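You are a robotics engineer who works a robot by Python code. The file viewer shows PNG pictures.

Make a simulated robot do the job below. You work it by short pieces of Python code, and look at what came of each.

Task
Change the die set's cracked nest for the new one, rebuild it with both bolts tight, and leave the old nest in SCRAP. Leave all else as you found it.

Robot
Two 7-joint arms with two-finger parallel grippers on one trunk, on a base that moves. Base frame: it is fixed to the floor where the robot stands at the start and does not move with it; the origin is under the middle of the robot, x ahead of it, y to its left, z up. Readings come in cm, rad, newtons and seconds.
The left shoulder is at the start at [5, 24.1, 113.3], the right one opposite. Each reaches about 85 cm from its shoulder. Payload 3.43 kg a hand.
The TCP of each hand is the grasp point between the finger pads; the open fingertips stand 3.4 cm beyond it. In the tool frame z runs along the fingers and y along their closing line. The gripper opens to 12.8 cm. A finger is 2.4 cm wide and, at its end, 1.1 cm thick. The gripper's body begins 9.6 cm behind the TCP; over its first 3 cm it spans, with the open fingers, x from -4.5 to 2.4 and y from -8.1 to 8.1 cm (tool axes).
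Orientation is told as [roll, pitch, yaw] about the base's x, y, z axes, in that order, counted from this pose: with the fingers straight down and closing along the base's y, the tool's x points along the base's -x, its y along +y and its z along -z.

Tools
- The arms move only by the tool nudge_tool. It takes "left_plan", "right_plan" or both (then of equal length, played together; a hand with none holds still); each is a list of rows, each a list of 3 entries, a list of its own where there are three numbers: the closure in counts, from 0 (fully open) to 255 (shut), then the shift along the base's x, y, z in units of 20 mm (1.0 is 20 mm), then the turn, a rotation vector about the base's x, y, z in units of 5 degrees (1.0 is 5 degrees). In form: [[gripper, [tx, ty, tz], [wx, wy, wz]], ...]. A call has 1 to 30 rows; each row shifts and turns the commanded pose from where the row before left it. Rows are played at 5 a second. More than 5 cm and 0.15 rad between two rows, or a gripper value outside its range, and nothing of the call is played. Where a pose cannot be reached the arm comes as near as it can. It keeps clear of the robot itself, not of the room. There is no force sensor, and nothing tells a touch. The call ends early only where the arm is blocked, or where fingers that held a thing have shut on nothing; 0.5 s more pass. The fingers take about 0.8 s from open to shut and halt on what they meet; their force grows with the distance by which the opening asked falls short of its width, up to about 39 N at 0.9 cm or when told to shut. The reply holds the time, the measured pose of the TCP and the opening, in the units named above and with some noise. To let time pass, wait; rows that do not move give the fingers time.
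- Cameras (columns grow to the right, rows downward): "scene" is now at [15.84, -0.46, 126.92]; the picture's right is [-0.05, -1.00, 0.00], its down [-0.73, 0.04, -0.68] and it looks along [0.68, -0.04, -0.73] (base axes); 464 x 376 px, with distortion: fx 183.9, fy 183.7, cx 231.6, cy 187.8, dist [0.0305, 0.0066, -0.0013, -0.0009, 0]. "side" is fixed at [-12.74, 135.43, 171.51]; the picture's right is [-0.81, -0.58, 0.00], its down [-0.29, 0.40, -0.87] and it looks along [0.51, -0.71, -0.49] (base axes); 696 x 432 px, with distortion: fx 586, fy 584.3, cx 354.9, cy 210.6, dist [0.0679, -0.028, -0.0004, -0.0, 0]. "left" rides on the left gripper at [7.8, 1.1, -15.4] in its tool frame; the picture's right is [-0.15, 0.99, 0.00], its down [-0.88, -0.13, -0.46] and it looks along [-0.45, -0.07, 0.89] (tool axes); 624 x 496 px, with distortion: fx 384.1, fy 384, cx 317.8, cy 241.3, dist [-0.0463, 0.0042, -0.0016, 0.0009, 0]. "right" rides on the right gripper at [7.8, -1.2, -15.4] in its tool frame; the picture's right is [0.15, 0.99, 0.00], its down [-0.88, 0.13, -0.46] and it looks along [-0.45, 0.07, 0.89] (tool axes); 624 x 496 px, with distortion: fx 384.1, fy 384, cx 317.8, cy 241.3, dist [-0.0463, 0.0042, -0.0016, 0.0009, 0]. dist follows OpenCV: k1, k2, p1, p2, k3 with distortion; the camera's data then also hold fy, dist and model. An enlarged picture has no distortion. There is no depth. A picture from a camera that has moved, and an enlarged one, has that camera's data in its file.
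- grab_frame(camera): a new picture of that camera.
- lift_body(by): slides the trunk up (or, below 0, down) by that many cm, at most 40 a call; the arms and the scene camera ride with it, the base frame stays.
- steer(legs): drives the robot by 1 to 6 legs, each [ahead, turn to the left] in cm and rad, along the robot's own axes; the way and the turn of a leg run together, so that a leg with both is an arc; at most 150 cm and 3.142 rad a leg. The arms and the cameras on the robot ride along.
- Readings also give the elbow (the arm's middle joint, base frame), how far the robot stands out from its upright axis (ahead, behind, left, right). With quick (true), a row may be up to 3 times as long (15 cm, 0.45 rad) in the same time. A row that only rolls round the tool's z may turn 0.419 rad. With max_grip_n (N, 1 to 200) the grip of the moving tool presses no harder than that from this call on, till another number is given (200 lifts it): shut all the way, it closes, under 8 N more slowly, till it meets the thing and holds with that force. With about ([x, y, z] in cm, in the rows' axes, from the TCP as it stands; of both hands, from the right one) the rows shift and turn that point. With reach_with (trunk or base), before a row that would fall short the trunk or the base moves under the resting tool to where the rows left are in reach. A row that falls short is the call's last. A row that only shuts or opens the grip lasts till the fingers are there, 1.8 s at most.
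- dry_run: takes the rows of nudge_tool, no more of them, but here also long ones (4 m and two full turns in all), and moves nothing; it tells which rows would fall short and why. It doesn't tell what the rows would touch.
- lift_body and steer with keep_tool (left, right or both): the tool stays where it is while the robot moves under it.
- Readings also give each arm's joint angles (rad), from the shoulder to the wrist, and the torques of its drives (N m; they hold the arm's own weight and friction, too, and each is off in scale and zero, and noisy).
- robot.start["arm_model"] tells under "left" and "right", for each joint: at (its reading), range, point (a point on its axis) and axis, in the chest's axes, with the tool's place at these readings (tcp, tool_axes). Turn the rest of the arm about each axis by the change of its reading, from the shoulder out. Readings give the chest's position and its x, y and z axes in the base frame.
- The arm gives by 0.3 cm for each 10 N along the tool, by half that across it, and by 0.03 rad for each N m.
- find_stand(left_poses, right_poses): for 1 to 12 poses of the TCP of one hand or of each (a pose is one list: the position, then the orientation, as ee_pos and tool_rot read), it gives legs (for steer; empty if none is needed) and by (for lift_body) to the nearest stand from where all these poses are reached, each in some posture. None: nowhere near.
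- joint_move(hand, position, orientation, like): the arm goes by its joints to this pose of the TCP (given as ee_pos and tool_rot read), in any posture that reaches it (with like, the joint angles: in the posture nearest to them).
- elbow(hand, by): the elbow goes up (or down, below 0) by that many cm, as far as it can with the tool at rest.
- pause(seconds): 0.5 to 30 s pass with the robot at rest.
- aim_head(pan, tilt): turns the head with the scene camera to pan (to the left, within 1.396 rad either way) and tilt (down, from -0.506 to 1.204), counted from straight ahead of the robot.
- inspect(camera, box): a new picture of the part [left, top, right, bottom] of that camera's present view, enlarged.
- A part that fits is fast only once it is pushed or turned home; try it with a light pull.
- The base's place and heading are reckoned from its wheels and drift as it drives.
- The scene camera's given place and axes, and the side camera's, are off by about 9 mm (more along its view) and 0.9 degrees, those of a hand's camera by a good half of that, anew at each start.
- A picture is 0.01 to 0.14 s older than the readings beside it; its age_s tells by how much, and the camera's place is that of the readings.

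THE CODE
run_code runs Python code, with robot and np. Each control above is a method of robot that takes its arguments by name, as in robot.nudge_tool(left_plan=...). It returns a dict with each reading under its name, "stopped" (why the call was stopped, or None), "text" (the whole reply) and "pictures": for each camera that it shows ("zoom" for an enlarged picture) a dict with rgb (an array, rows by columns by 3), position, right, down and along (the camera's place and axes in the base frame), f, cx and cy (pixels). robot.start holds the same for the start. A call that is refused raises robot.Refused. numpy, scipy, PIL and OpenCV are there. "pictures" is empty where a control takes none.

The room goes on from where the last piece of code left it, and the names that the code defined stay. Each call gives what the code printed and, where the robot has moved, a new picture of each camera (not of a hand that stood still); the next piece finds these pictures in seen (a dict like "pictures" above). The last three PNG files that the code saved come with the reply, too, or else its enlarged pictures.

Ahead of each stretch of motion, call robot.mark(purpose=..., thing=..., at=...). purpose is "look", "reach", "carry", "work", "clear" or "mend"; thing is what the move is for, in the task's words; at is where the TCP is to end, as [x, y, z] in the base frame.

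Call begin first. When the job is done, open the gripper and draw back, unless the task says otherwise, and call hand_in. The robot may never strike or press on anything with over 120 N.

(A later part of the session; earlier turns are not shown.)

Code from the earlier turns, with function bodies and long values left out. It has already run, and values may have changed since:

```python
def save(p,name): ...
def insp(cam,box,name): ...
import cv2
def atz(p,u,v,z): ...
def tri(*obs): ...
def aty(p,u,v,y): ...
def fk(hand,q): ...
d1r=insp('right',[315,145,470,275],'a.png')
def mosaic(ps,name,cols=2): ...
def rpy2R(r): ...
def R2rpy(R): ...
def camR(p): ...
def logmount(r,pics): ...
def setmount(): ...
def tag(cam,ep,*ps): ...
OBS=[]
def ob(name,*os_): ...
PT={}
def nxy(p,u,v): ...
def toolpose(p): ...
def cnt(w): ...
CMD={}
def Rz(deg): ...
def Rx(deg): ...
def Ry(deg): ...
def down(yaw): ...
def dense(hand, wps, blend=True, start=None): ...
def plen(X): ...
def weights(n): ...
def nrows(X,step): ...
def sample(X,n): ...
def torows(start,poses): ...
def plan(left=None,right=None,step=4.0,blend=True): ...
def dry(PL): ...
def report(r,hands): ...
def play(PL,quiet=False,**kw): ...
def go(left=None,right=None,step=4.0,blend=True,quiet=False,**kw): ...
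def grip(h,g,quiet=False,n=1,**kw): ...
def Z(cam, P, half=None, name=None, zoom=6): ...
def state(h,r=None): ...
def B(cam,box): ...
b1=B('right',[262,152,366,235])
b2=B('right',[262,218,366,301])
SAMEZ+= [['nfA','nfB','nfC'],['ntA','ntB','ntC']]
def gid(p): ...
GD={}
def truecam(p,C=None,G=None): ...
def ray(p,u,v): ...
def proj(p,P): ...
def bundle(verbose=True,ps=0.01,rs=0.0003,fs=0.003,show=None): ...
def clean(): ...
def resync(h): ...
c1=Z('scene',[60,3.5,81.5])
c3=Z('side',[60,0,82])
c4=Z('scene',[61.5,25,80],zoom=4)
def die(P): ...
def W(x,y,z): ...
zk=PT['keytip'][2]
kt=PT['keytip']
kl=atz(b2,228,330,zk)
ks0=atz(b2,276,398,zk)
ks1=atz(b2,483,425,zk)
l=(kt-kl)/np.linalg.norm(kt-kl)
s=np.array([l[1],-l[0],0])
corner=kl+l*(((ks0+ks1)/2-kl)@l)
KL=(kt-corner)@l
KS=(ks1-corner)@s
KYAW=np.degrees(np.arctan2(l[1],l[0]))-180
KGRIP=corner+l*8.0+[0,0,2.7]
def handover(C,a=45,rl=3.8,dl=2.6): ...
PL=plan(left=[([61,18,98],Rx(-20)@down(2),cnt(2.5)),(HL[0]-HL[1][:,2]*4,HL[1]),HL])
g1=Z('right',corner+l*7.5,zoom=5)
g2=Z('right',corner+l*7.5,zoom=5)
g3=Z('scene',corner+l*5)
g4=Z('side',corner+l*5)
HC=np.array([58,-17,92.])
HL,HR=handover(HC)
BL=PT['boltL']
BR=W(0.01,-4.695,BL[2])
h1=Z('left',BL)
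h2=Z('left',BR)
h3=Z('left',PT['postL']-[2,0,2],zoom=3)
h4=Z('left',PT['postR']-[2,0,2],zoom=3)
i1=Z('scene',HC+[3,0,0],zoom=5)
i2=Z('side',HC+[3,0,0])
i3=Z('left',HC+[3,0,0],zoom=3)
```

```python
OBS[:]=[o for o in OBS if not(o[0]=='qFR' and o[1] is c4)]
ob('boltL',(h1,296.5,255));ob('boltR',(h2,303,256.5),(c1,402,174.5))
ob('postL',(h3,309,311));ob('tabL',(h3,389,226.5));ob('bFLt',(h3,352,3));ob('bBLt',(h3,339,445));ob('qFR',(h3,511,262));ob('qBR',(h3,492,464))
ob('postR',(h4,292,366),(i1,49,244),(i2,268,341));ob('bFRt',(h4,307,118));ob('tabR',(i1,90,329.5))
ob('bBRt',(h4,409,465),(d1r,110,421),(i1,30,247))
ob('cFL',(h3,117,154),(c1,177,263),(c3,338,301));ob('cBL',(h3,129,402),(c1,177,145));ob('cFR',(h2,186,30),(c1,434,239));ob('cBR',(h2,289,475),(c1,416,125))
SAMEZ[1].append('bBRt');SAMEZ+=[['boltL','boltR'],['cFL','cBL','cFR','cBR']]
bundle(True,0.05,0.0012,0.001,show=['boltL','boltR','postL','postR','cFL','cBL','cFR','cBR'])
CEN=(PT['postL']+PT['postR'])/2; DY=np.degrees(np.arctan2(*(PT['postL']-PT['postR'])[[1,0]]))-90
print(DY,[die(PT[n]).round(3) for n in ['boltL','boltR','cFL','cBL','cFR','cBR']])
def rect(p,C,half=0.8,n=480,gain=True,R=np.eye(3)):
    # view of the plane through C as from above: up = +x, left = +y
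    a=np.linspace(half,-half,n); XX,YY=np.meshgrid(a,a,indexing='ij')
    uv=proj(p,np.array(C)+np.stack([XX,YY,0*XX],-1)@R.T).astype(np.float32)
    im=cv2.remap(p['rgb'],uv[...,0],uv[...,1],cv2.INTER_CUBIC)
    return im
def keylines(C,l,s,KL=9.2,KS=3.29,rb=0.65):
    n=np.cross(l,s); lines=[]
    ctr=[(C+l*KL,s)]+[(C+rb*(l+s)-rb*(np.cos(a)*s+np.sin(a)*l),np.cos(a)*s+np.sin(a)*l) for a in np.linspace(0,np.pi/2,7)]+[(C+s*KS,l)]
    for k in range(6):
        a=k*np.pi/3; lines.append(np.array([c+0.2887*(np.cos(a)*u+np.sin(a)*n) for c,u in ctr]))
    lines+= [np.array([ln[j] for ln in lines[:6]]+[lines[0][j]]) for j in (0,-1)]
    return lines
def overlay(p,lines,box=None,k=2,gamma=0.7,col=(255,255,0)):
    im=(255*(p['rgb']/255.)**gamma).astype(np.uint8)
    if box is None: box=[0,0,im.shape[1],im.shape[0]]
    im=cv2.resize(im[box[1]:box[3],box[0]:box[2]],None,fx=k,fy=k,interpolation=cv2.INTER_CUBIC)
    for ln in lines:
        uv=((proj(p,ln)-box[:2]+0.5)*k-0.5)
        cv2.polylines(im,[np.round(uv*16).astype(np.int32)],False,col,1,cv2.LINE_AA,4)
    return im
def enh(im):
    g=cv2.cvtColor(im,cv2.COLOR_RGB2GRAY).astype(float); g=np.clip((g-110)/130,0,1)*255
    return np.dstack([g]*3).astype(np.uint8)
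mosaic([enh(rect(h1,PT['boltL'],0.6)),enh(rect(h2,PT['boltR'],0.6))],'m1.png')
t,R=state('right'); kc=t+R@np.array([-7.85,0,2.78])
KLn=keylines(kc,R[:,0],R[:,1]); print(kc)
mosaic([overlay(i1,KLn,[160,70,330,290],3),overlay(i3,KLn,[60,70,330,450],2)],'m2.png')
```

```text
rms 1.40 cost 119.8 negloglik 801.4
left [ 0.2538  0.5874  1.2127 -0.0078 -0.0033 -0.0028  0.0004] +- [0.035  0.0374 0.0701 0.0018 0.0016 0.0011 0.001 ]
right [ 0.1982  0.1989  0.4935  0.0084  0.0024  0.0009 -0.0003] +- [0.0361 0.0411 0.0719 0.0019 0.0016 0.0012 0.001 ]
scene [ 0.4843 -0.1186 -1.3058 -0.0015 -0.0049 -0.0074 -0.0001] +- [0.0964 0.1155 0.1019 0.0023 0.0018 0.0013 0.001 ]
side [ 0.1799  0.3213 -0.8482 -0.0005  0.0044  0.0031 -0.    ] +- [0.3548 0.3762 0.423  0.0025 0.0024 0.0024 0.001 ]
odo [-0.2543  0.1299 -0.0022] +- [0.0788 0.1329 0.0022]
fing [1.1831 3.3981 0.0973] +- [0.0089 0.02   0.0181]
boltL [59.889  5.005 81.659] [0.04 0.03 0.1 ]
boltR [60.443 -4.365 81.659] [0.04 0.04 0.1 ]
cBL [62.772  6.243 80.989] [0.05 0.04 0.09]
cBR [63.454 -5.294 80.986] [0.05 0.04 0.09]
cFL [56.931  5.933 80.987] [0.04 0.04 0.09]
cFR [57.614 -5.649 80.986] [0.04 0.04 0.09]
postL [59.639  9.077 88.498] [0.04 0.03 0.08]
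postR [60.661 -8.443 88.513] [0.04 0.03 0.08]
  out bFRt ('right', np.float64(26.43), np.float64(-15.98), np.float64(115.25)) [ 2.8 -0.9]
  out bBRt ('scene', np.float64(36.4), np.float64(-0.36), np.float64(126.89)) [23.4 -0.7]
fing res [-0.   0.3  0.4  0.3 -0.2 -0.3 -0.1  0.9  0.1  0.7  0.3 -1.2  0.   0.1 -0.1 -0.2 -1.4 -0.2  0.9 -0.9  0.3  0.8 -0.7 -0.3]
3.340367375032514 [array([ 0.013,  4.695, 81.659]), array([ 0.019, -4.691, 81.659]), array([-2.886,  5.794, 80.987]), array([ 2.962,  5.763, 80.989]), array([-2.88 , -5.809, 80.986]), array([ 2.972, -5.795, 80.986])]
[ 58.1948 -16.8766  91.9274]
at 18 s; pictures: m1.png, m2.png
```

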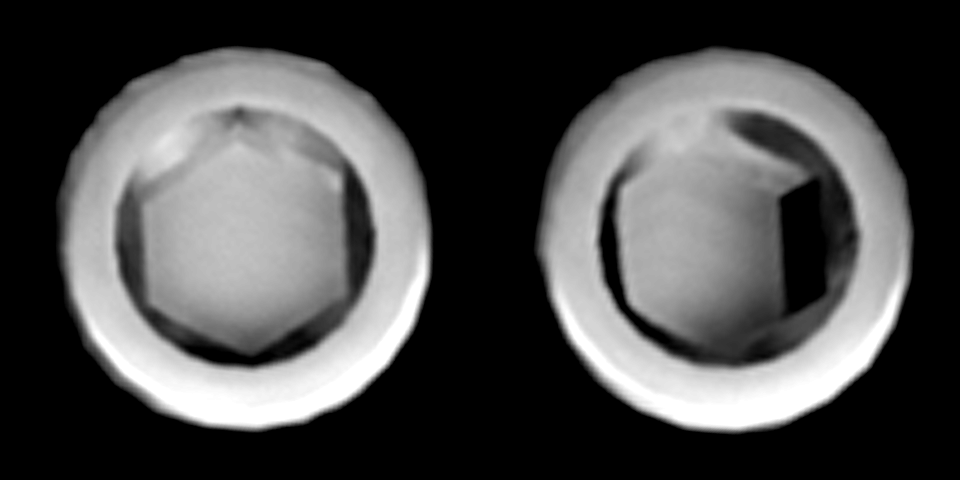

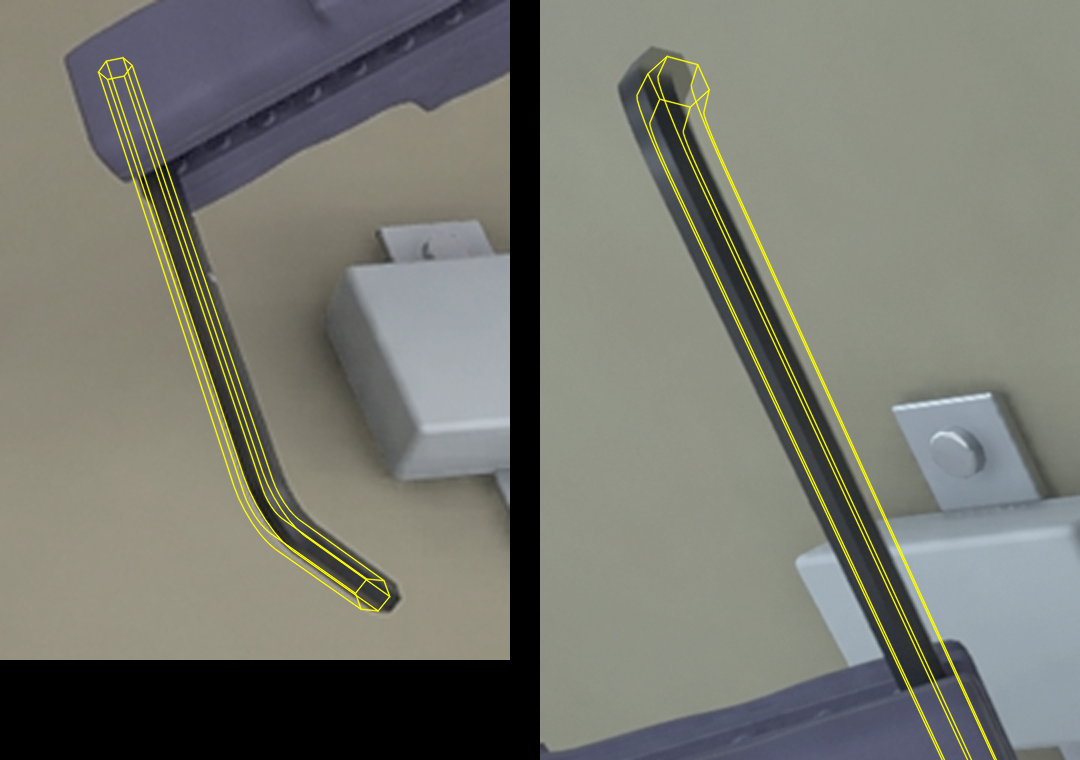

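```python
OBS[:]=[o for o in OBS if not(o[0]=='bBRt' and o[1] is i1)]
CMD['left'][0]=CMD['left'][0]+[0,-0.12,0]
KC=kc+[-0.05,-0.12,0.08]
HL,_=handover(KC)
robot.mark(purpose='reach',thing='hex key in the right hand',at=HL[0].tolist())
r=go(left=[(HL[0]-HL[1][:,2]*4.5,Rx(-42)@down(0),cnt(2.2)),(HL[0]-HL[1][:,2]*1.6,HL[1],cnt(2.0))],step=3.5)
j1=Z('left',KC+[1.5,-0.5,-0.5],zoom=3);j2=Z('scene',KC+[3,0,0],zoom=5)
KLn=keylines(KC,R[:,0],R[:,1])
mosaic([overlay(j1,KLn,k=1.5),overlay(j2,KLn,k=1.5)],'m1.png')
```

```text
left pos [ 61.77 -14.1   94.96] rpy [-45.07  -0.07  -0.2 ] | off [-0.17 -0.08 -0.02] [-0.07 -0.07 -0.2 ] | open 2.03 
   q [1.407, 0.314, -1.44, 1.745, -1.567, 0.902, -1.777] tau [13.83, -0.48, 6.88, 0.9, 0.04, -0.78, 0.06]
   t 20.0 chest [20.53, 0.13, 113.38]
at 20 s; pictures: scene, left, side, m1.png
```

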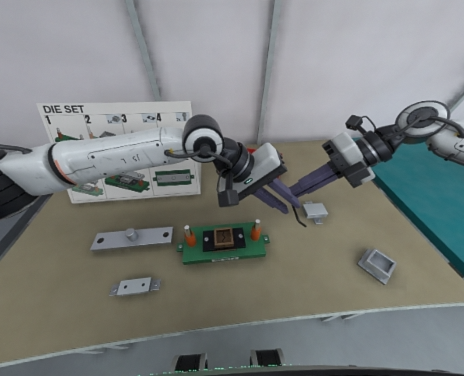

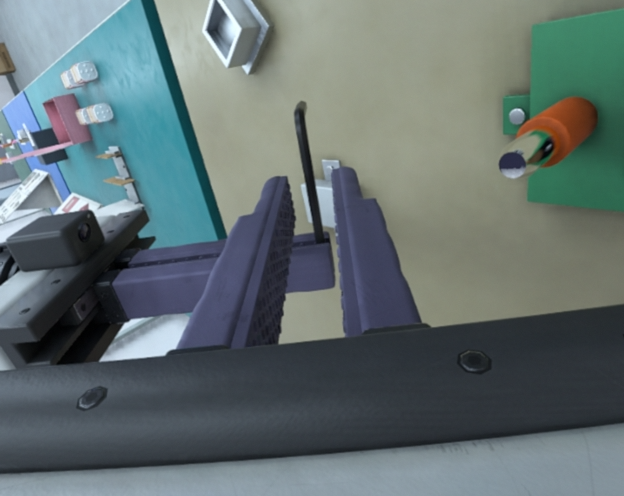

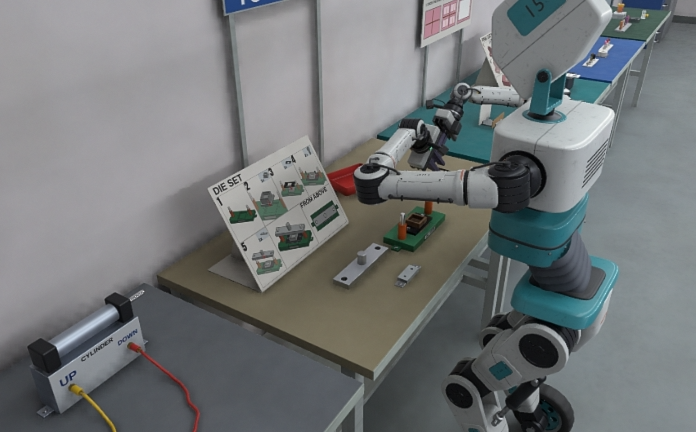

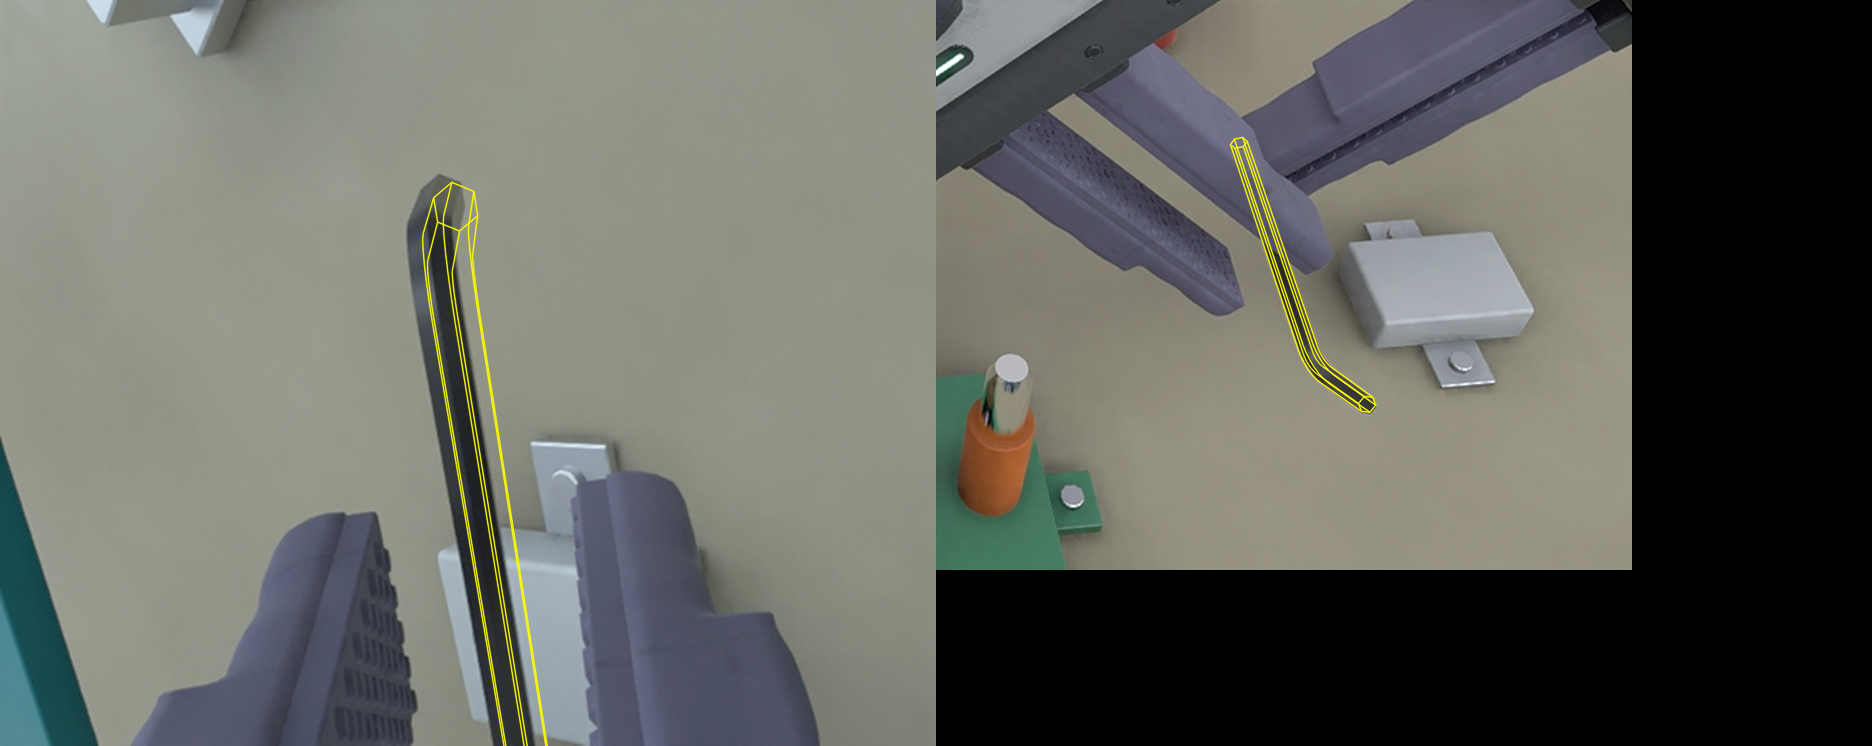

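```python
HLp=HL[0]-0.125*HL[1][:,1]
robot.mark(purpose='reach',thing='hex key in the right hand',at=HLp.tolist())
r=go(left=[(HLp,HL[1],cnt(1.5))],step=1.0)
j1=Z('left',KC+[1.5,-0.5,-0.5],zoom=4)
r=grip('left',255)
j2=Z('left',KC+[1.5,-0.5,-0.5],zoom=4);j3=Z('scene',KC+[3,0,0],zoom=6)
HAND_L=list(CMD['left']);HAND_R=list(CMD['right'])
mosaic([j1,j2,j3],'m1.png')
```

```text
left pos [ 61.81 -15.24  93.91] rpy [-45.02  -0.01  -0.2 ] | off [-0.13  0.   -0.03] [-0.02 -0.01 -0.2 ] | open 1.75 
   q [1.391, 0.278, -1.456, 1.714, -1.59, 0.887, -1.773] tau [13.54, 0.0, 7.11, 1.28, 0.1, -0.8, 0.09]
   t 20.6 chest [20.54, 0.13, 113.38]
left pos [ 61.82 -15.23  93.92] rpy [-45.07   0.08  -0.06] | off [-0.12  0.01 -0.02] [-0.07  0.08 -0.06] | open 0.38 
   q [1.391, 0.279, -1.456, 1.714, -1.59, 0.885, -1.772] tau [14.08, -0.97, 7.07, 0.88, 0.2, -0.62, -0.11]
   t 21.5 chest [20.54, 0.13, 113.38]
at 22 s; pictures: scene, left, side, m1.png
```

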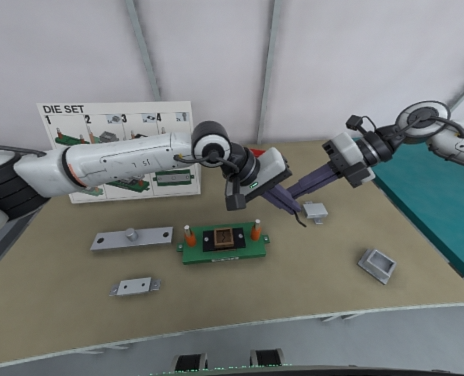

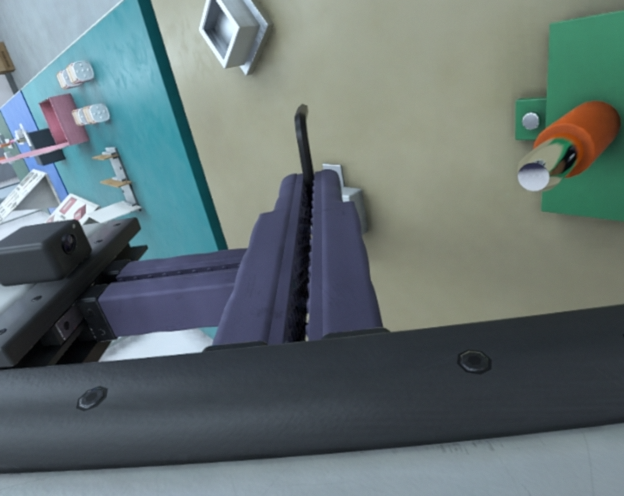

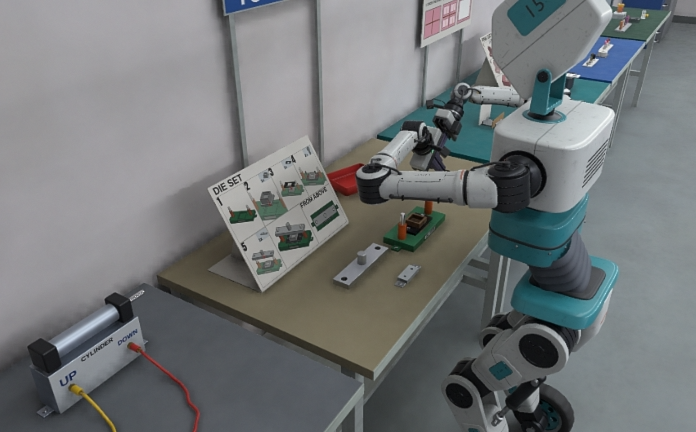

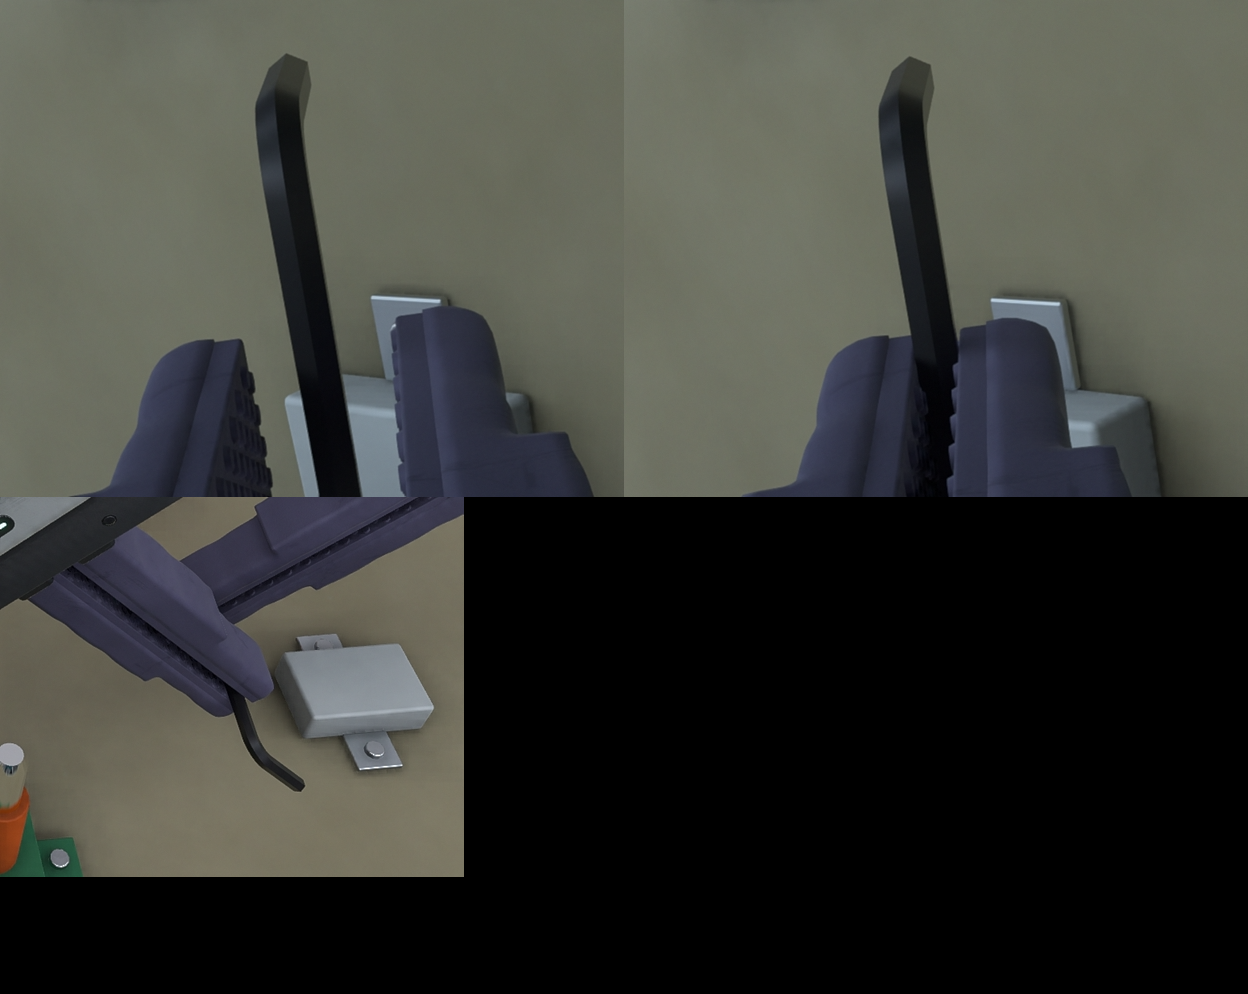

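```python
robot.mark(purpose='clear',thing='hex key',at=[70,-23,97])
r=grip('right',cnt(2.5),quiet=True)
r=go(right=[(HR[0]-HR[1][:,2]*2.5+[0.5,0,0],None),([70,-23,97],None,cnt(5))],step=3)
j2=Z('left',KC+[1.5,-0.5,-0.5],zoom=5);j3=Z('scene',KC+[3,0,0],zoom=6);j4=Z('right',KC+[3,0,0],zoom=4)
t,R=state('left'); KT=np.array([3.76,0,2.6])
KLn=keylines(t+R@KT,-R[:,0],R[:,2])
mosaic([overlay(j2,KLn,k=1.3),overlay(j3,KLn,k=1.6),overlay(j4,KLn,k=1.3)],'m1.png')
```

```text
right pos [ 70.11 -22.99  96.93] rpy [-45.18  -0.15 179.96] | off [ 0.11  0.01 -0.07] [ 0.18  0.15 -0.04] | open 5.06 
   q [1.307, 1.056, -1.189, 1.51, -0.991, 1.384, 0.407] tau [13.43, 1.87, 4.88, 1.04, 0.83, -0.58, 0.04]
   t 23.5 chest [20.53, 0.13, 113.38]
at 24 s; pictures: scene, right, side, m1.png
```

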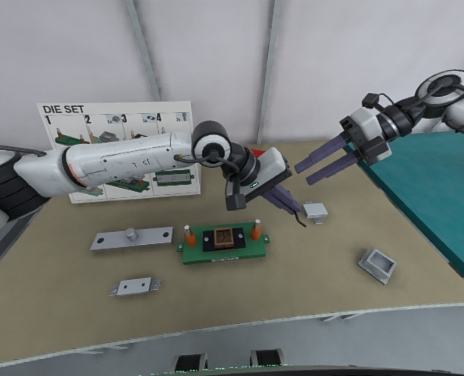

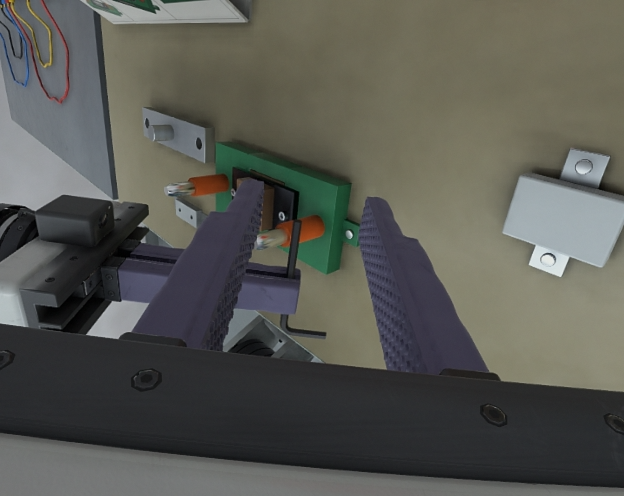

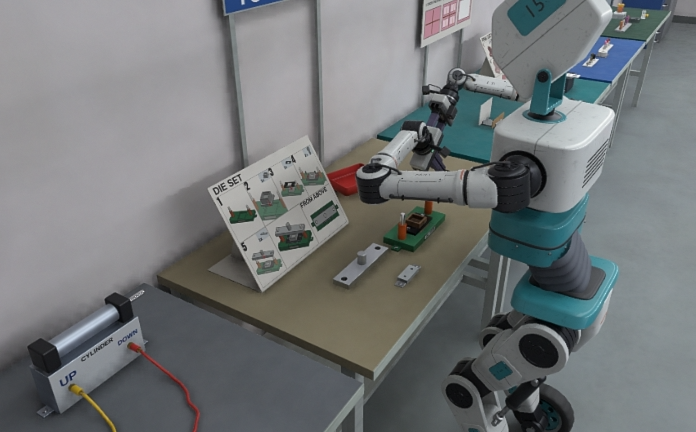

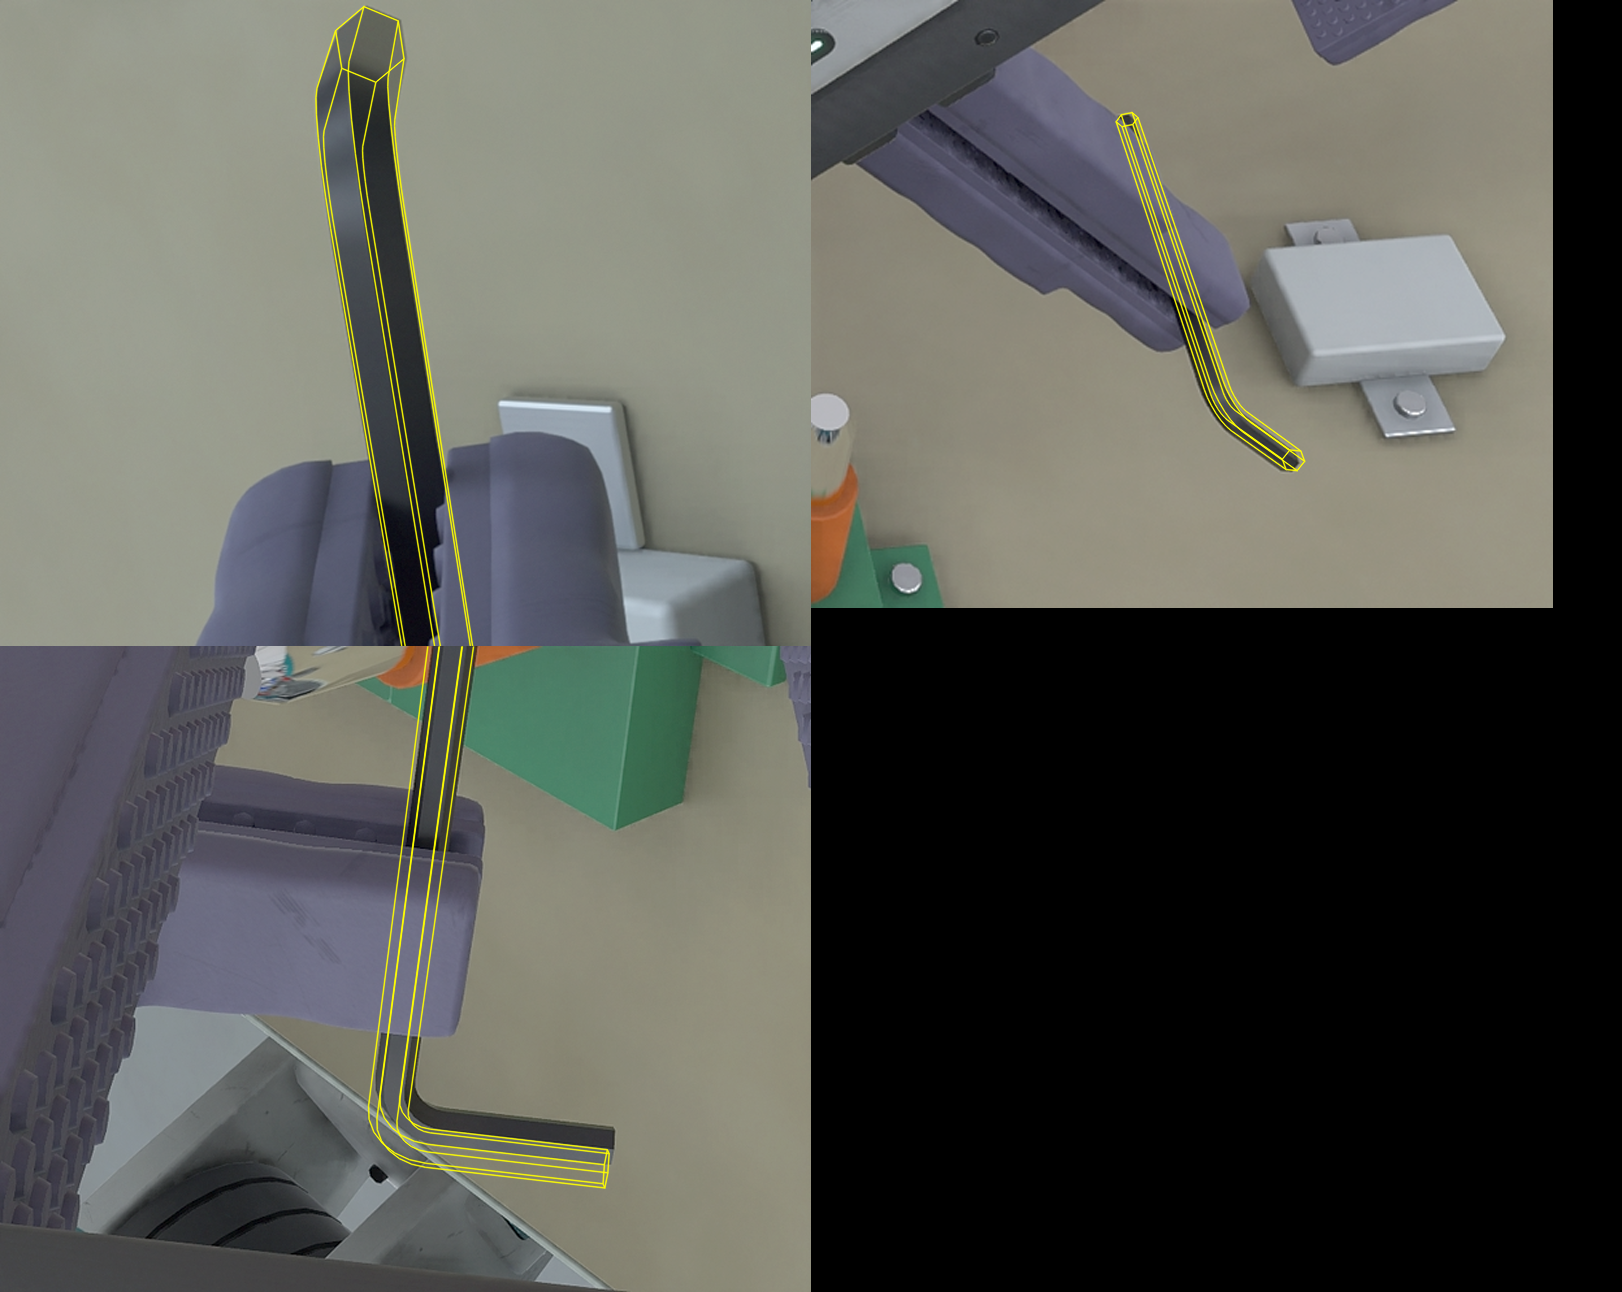

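```python
TIP=np.array([3.77,0.01,5.9])
def keypose(tip,yaw): 
    R=down(yaw); return (np.array(tip,float)-R@TIP,R)
BL=PT['boltL'].copy();BR=PT['boltR'].copy()
robot.mark(purpose='carry',thing='hex key to the right bolt',at=keypose(BR,DY)[0].tolist())
Rm=Rx(-15)@down(2)
r=go(left=[(np.array([59,-10,92])-Rm@TIP,Rm),keypose(BR+[0,0,8],DY),keypose(BR+[0,0,0.8],DY)],step=3)
def keyview(Bp,name='m1.png',others=('scene','right')):
    v={'left':Z('left',Bp+[0.3,0,0])}
    for c in others: v[c]=Z(c,Bp+[0,0,0.8])
    t,R=toolpose(v['left'])
    mosaic(list(v.values()),name); print('tip',(t+R@TIP).round(3)); return v
v=keyview(BR,others=('scene','right','side'))
```

```text
left pos [64.19 -4.   88.16] rpy [ 0.08 -0.05  3.16] | off [-0.01  0.16 -0.19] [ 0.08 -0.04 -0.18] | open 0.37 
   q [1.623, 0.089, -1.684, 1.473, -1.51, 1.471, -1.709] tau [14.14, 0.8, 6.36, -0.31, -0.04, -0.03, -0.03]
   t 26.3 chest [20.55, 0.14, 113.38]
tip [60.433 -4.186 82.262]
at 26 s; pictures: scene, left, side, m1.png
```

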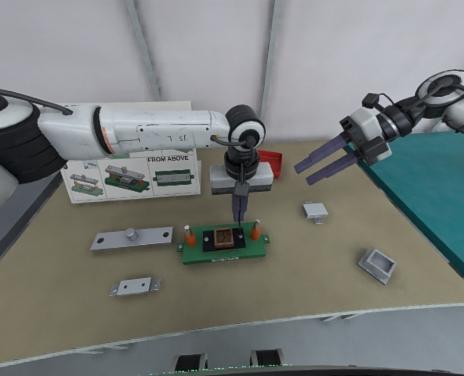

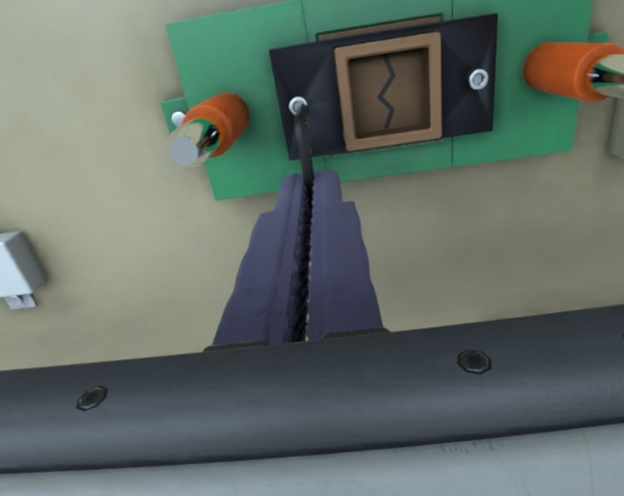

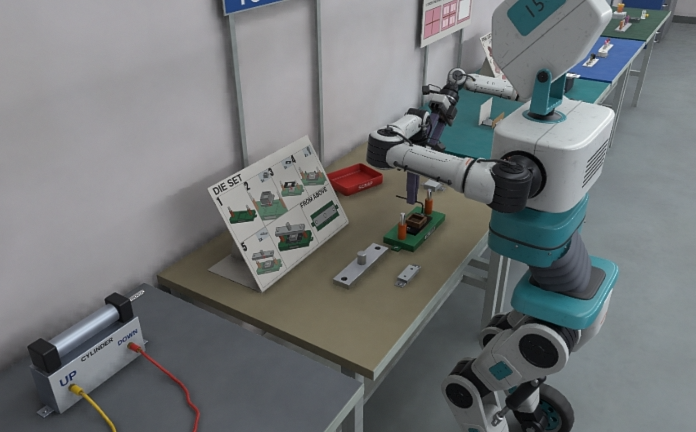

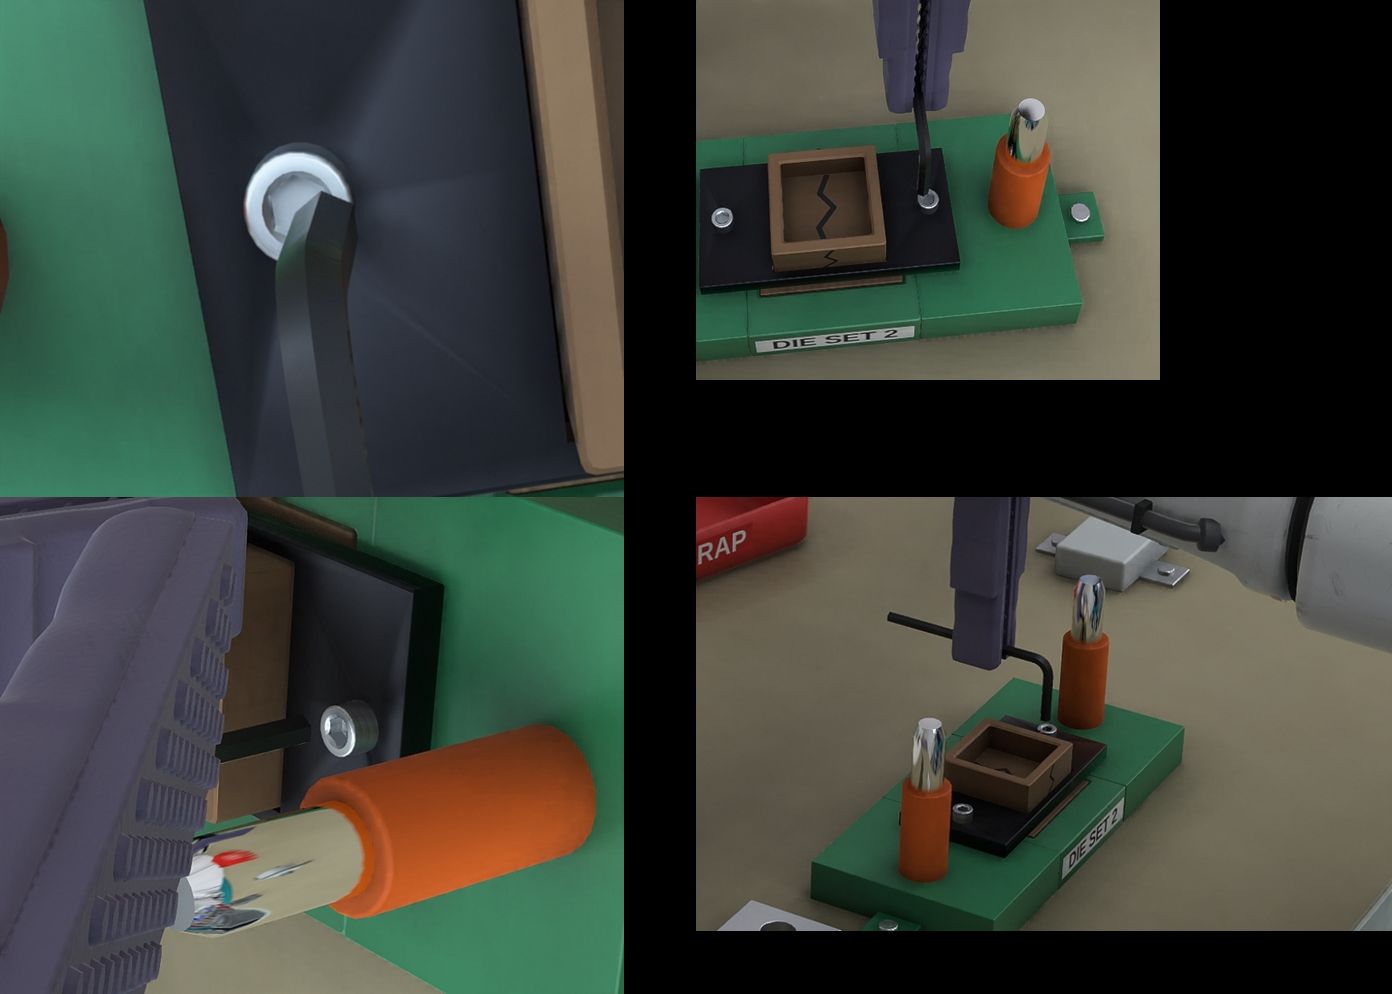

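```python
from scipy.ndimage import map_coordinates,gaussian_filter
from scipy.optimize import minimize
def findcircle(p,C,rad=0.475,search=0.45,sign=1,cap=40):
    g=gaussian_filter(cv2.cvtColor(p['rgb'],cv2.COLOR_RGB2GRAY).astype(float),0.8)
    a=np.linspace(0,2*np.pi,90,endpoint=False);U=np.stack([np.cos(a),np.sin(a),0*a],1)
    def sc_(d):
        c=np.array(C)+[d[0],d[1],0]
        i=proj(p,c+U*(rad-0.025));o=proj(p,c+U*(rad+0.025))
        return -np.mean(np.tanh(sign*(map_coordinates(g,i.T[::-1],order=1)-map_coordinates(g,o.T[::-1],order=1))/(2*cap)))
    gr=np.arange(-search,search+1e-6,0.025)
    best=min(((sc_((x,y)),x,y) for x in gr for y in gr))
    s=minimize(sc_,best[1:],method='Nelder-Mead',options=dict(xatol=1e-3,initial_simplex=np.array(best[1:])+np.array([[0,0],[.015,0],[0,.015]])))
    return np.array(C)+[s.x[0],s.x[1],0],-s.fun
def circ(C,rad):
    a=np.linspace(0,2*np.pi,49); return np.array(C)+rad*np.stack([np.cos(a),np.sin(a),0*a],1)
def keyerr(Bp,name='m1.png',extra=('right',)):
    p=Z('left',Bp+[0.3,0,0]); t,R=toolpose(p); c,q=findcircle(p,Bp); tip=t+R@TIP
    u,v=proj(p,c).astype(int); box=[max(u-100,0),max(v-90,0),u+100,v+110]
    ims=[overlay(p,keylines(tip-R[:,2]*3.29,-R[:,0],R[:,2])[-1:]+[circ(c,0.475)],box,2.4,0.8)]
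    for cam in extra:
        z=Z(cam,Bp+[0,0,0.6]); u,v=proj(z,Bp+[0,0,0.6]).astype(int); w=100 if cam=='right' else 50
        ims.append(overlay(z,[],[max(u-w,0),max(v-w,0),u+w,v+w],240/w,0.7))
    mosaic(ims,name,3)
    print('head',c.round(3),'q %.2f'%q,'tip',tip.round(3),'head-tip',(c-tip).round(3)); return c-tip
e=keyerr(BR,extra=('right','side'))
```

```text
head [60.364 -4.45  81.659] q 0.65 tip [60.433 -4.186 82.262] head-tip [-0.069 -0.263 -0.602]
at 26 s; pictures: m1.png
```

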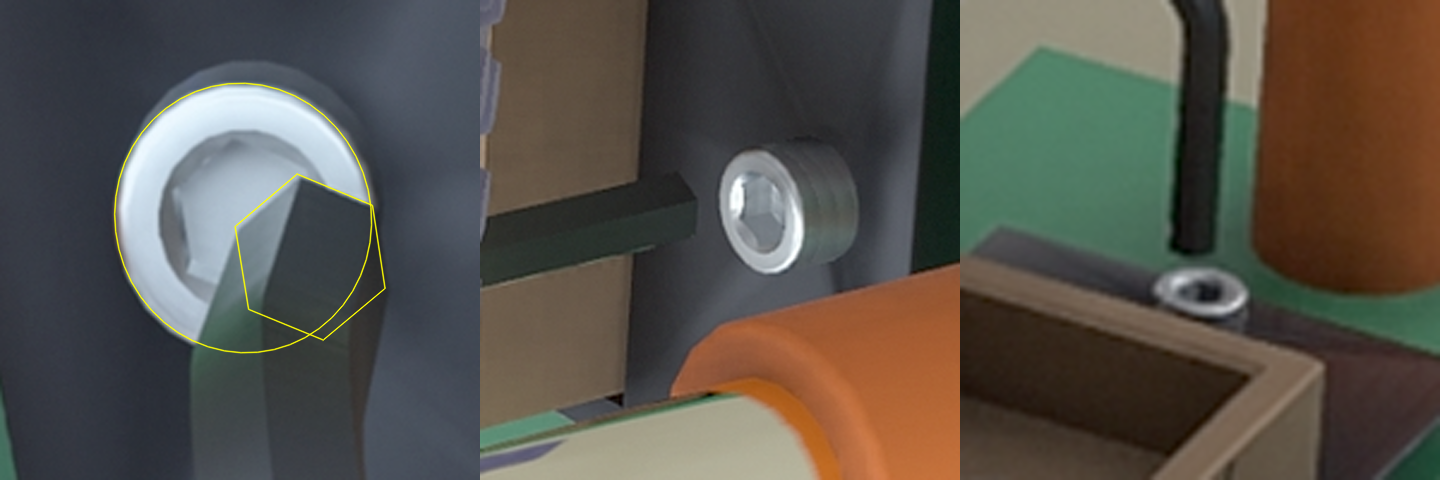

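```python
def rel(h,d,step=0.5,**kw): return go(**{h:[(CMD[h][0]+np.array(d,float),None)]},step=step,**kw)
r=rel('left',[e[0],e[1],-0.45])
e=keyerr(BR,extra=('right','side'))
```

```text
left pos [64.18 -4.33 87.97] rpy [0.03 0.04 3.09] | off [0.04 0.09 0.07] [ 0.03  0.04 -0.25] | open 0.37 
   q [1.618, 0.079, -1.686, 1.466, -1.513, 1.466, -1.705] tau [13.9, 1.01, 6.35, -0.35, 0.0, 0.03, -0.01]
   t 27.0 chest [20.54, 0.13, 113.38]
head [60.449 -4.437 81.659] q 0.68 tip [60.412 -4.521 82.077] head-tip [ 0.037  0.084 -0.417]
at 27 s; pictures: scene, left, side, m1.png
```

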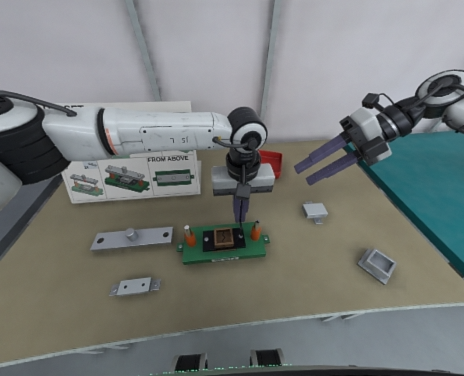

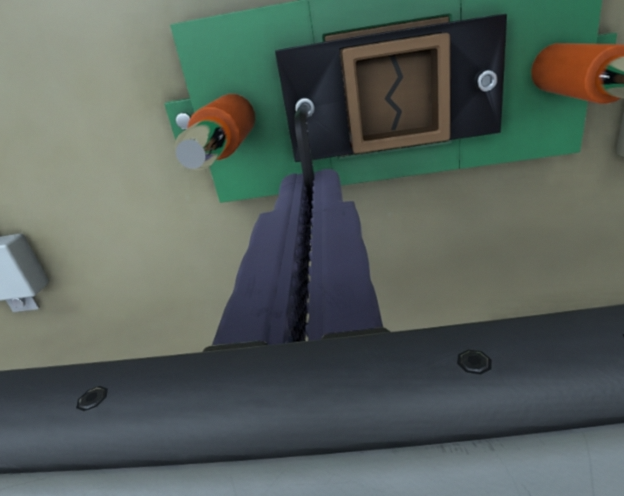

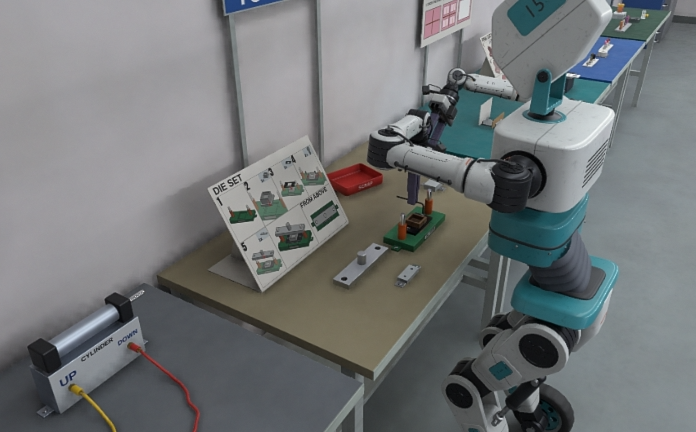

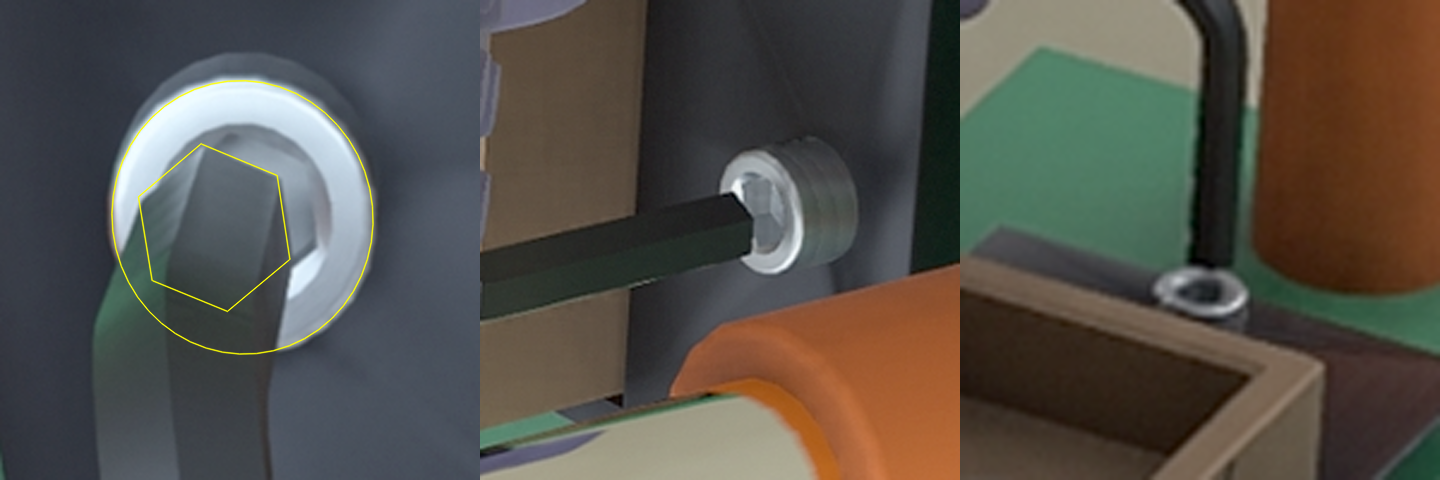

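```python
def height_fix(cam='left',A=None,Bp=None):
    # true height of the hand camera from the spacing of the two bolt heads
    A=BL if A is None else A;Bp=BR if Bp is None else Bp
    p1=Z(cam,A);p2=Z(cam,Bp); g=gid(p1); GD.pop(g,None)
    c1_,q1=findcircle(p1,A);c2_,q2=findcircle(p2,Bp); o,_=truecam(p1)
    k=np.linalg.norm((A-Bp)[:2])/np.linalg.norm((c1_-c2_)[:2]); m=(c1_+c2_)/2
    d=(A+Bp)/2+(o-m)*k-o
    GD[g]=np.concatenate([d,np.zeros(3)])
    print('cam fix',d.round(3),'q %.2f %.2f'%(q1,q2),'yaw err %.2f'%np.degrees(np.arctan2(*(A-Bp)[[1,0]])-np.arctan2(*(c1_-c2_)[[1,0]])))
height_fix(); e=keyerr(BR)
robot.mark(purpose='work',thing='hex key into the right bolt',at=(CMD['left'][0]+e+[0,0,-0.35]).tolist())
p0=CMD['left'][0].copy();Rk=CMD['left'][1]
r=play({'left':[(p0+[e[0],e[1],e[2]*0.4],Rk,255),(p0+[e[0],e[1],e[2]],Rk,255),(p0+e+[0,0,-0.2],Rk,255),(p0+e+[0,0,-0.36],Rk,255)]})
height_fix(); e=keyerr(BR,extra=('right','side'))
```

```text
cam fix [-0.005  0.07  -0.058] q 0.92 0.67 yaw err 0.06
head [60.435 -4.366 81.659] q 0.68 tip [60.412 -4.521 82.077] head-tip [ 0.024  0.155 -0.417]
left pos [64.18 -4.17 87.18] rpy [-0.07 -0.08  3.26] | off [0.01 0.09 0.05] [-0.06 -0.09 -0.08] | open 0.38 
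   q [1.606, 0.08, -1.695, 1.466, -1.524, 1.456, -1.707] tau [12.8, -0.08, 5.76, -0.47, -0.04, 0.13, -0.03]
   t 28.0 chest [20.53, 0.14, 113.38]
cam fix [0.008 0.035 0.055] q 0.92 0.70 yaw err -0.04
head [60.447 -4.363 81.659] q 0.69 tip [60.42  -4.384 81.277] head-tip [0.027 0.021 0.382]
at 28 s; pictures: scene, left, side, m1.png
```

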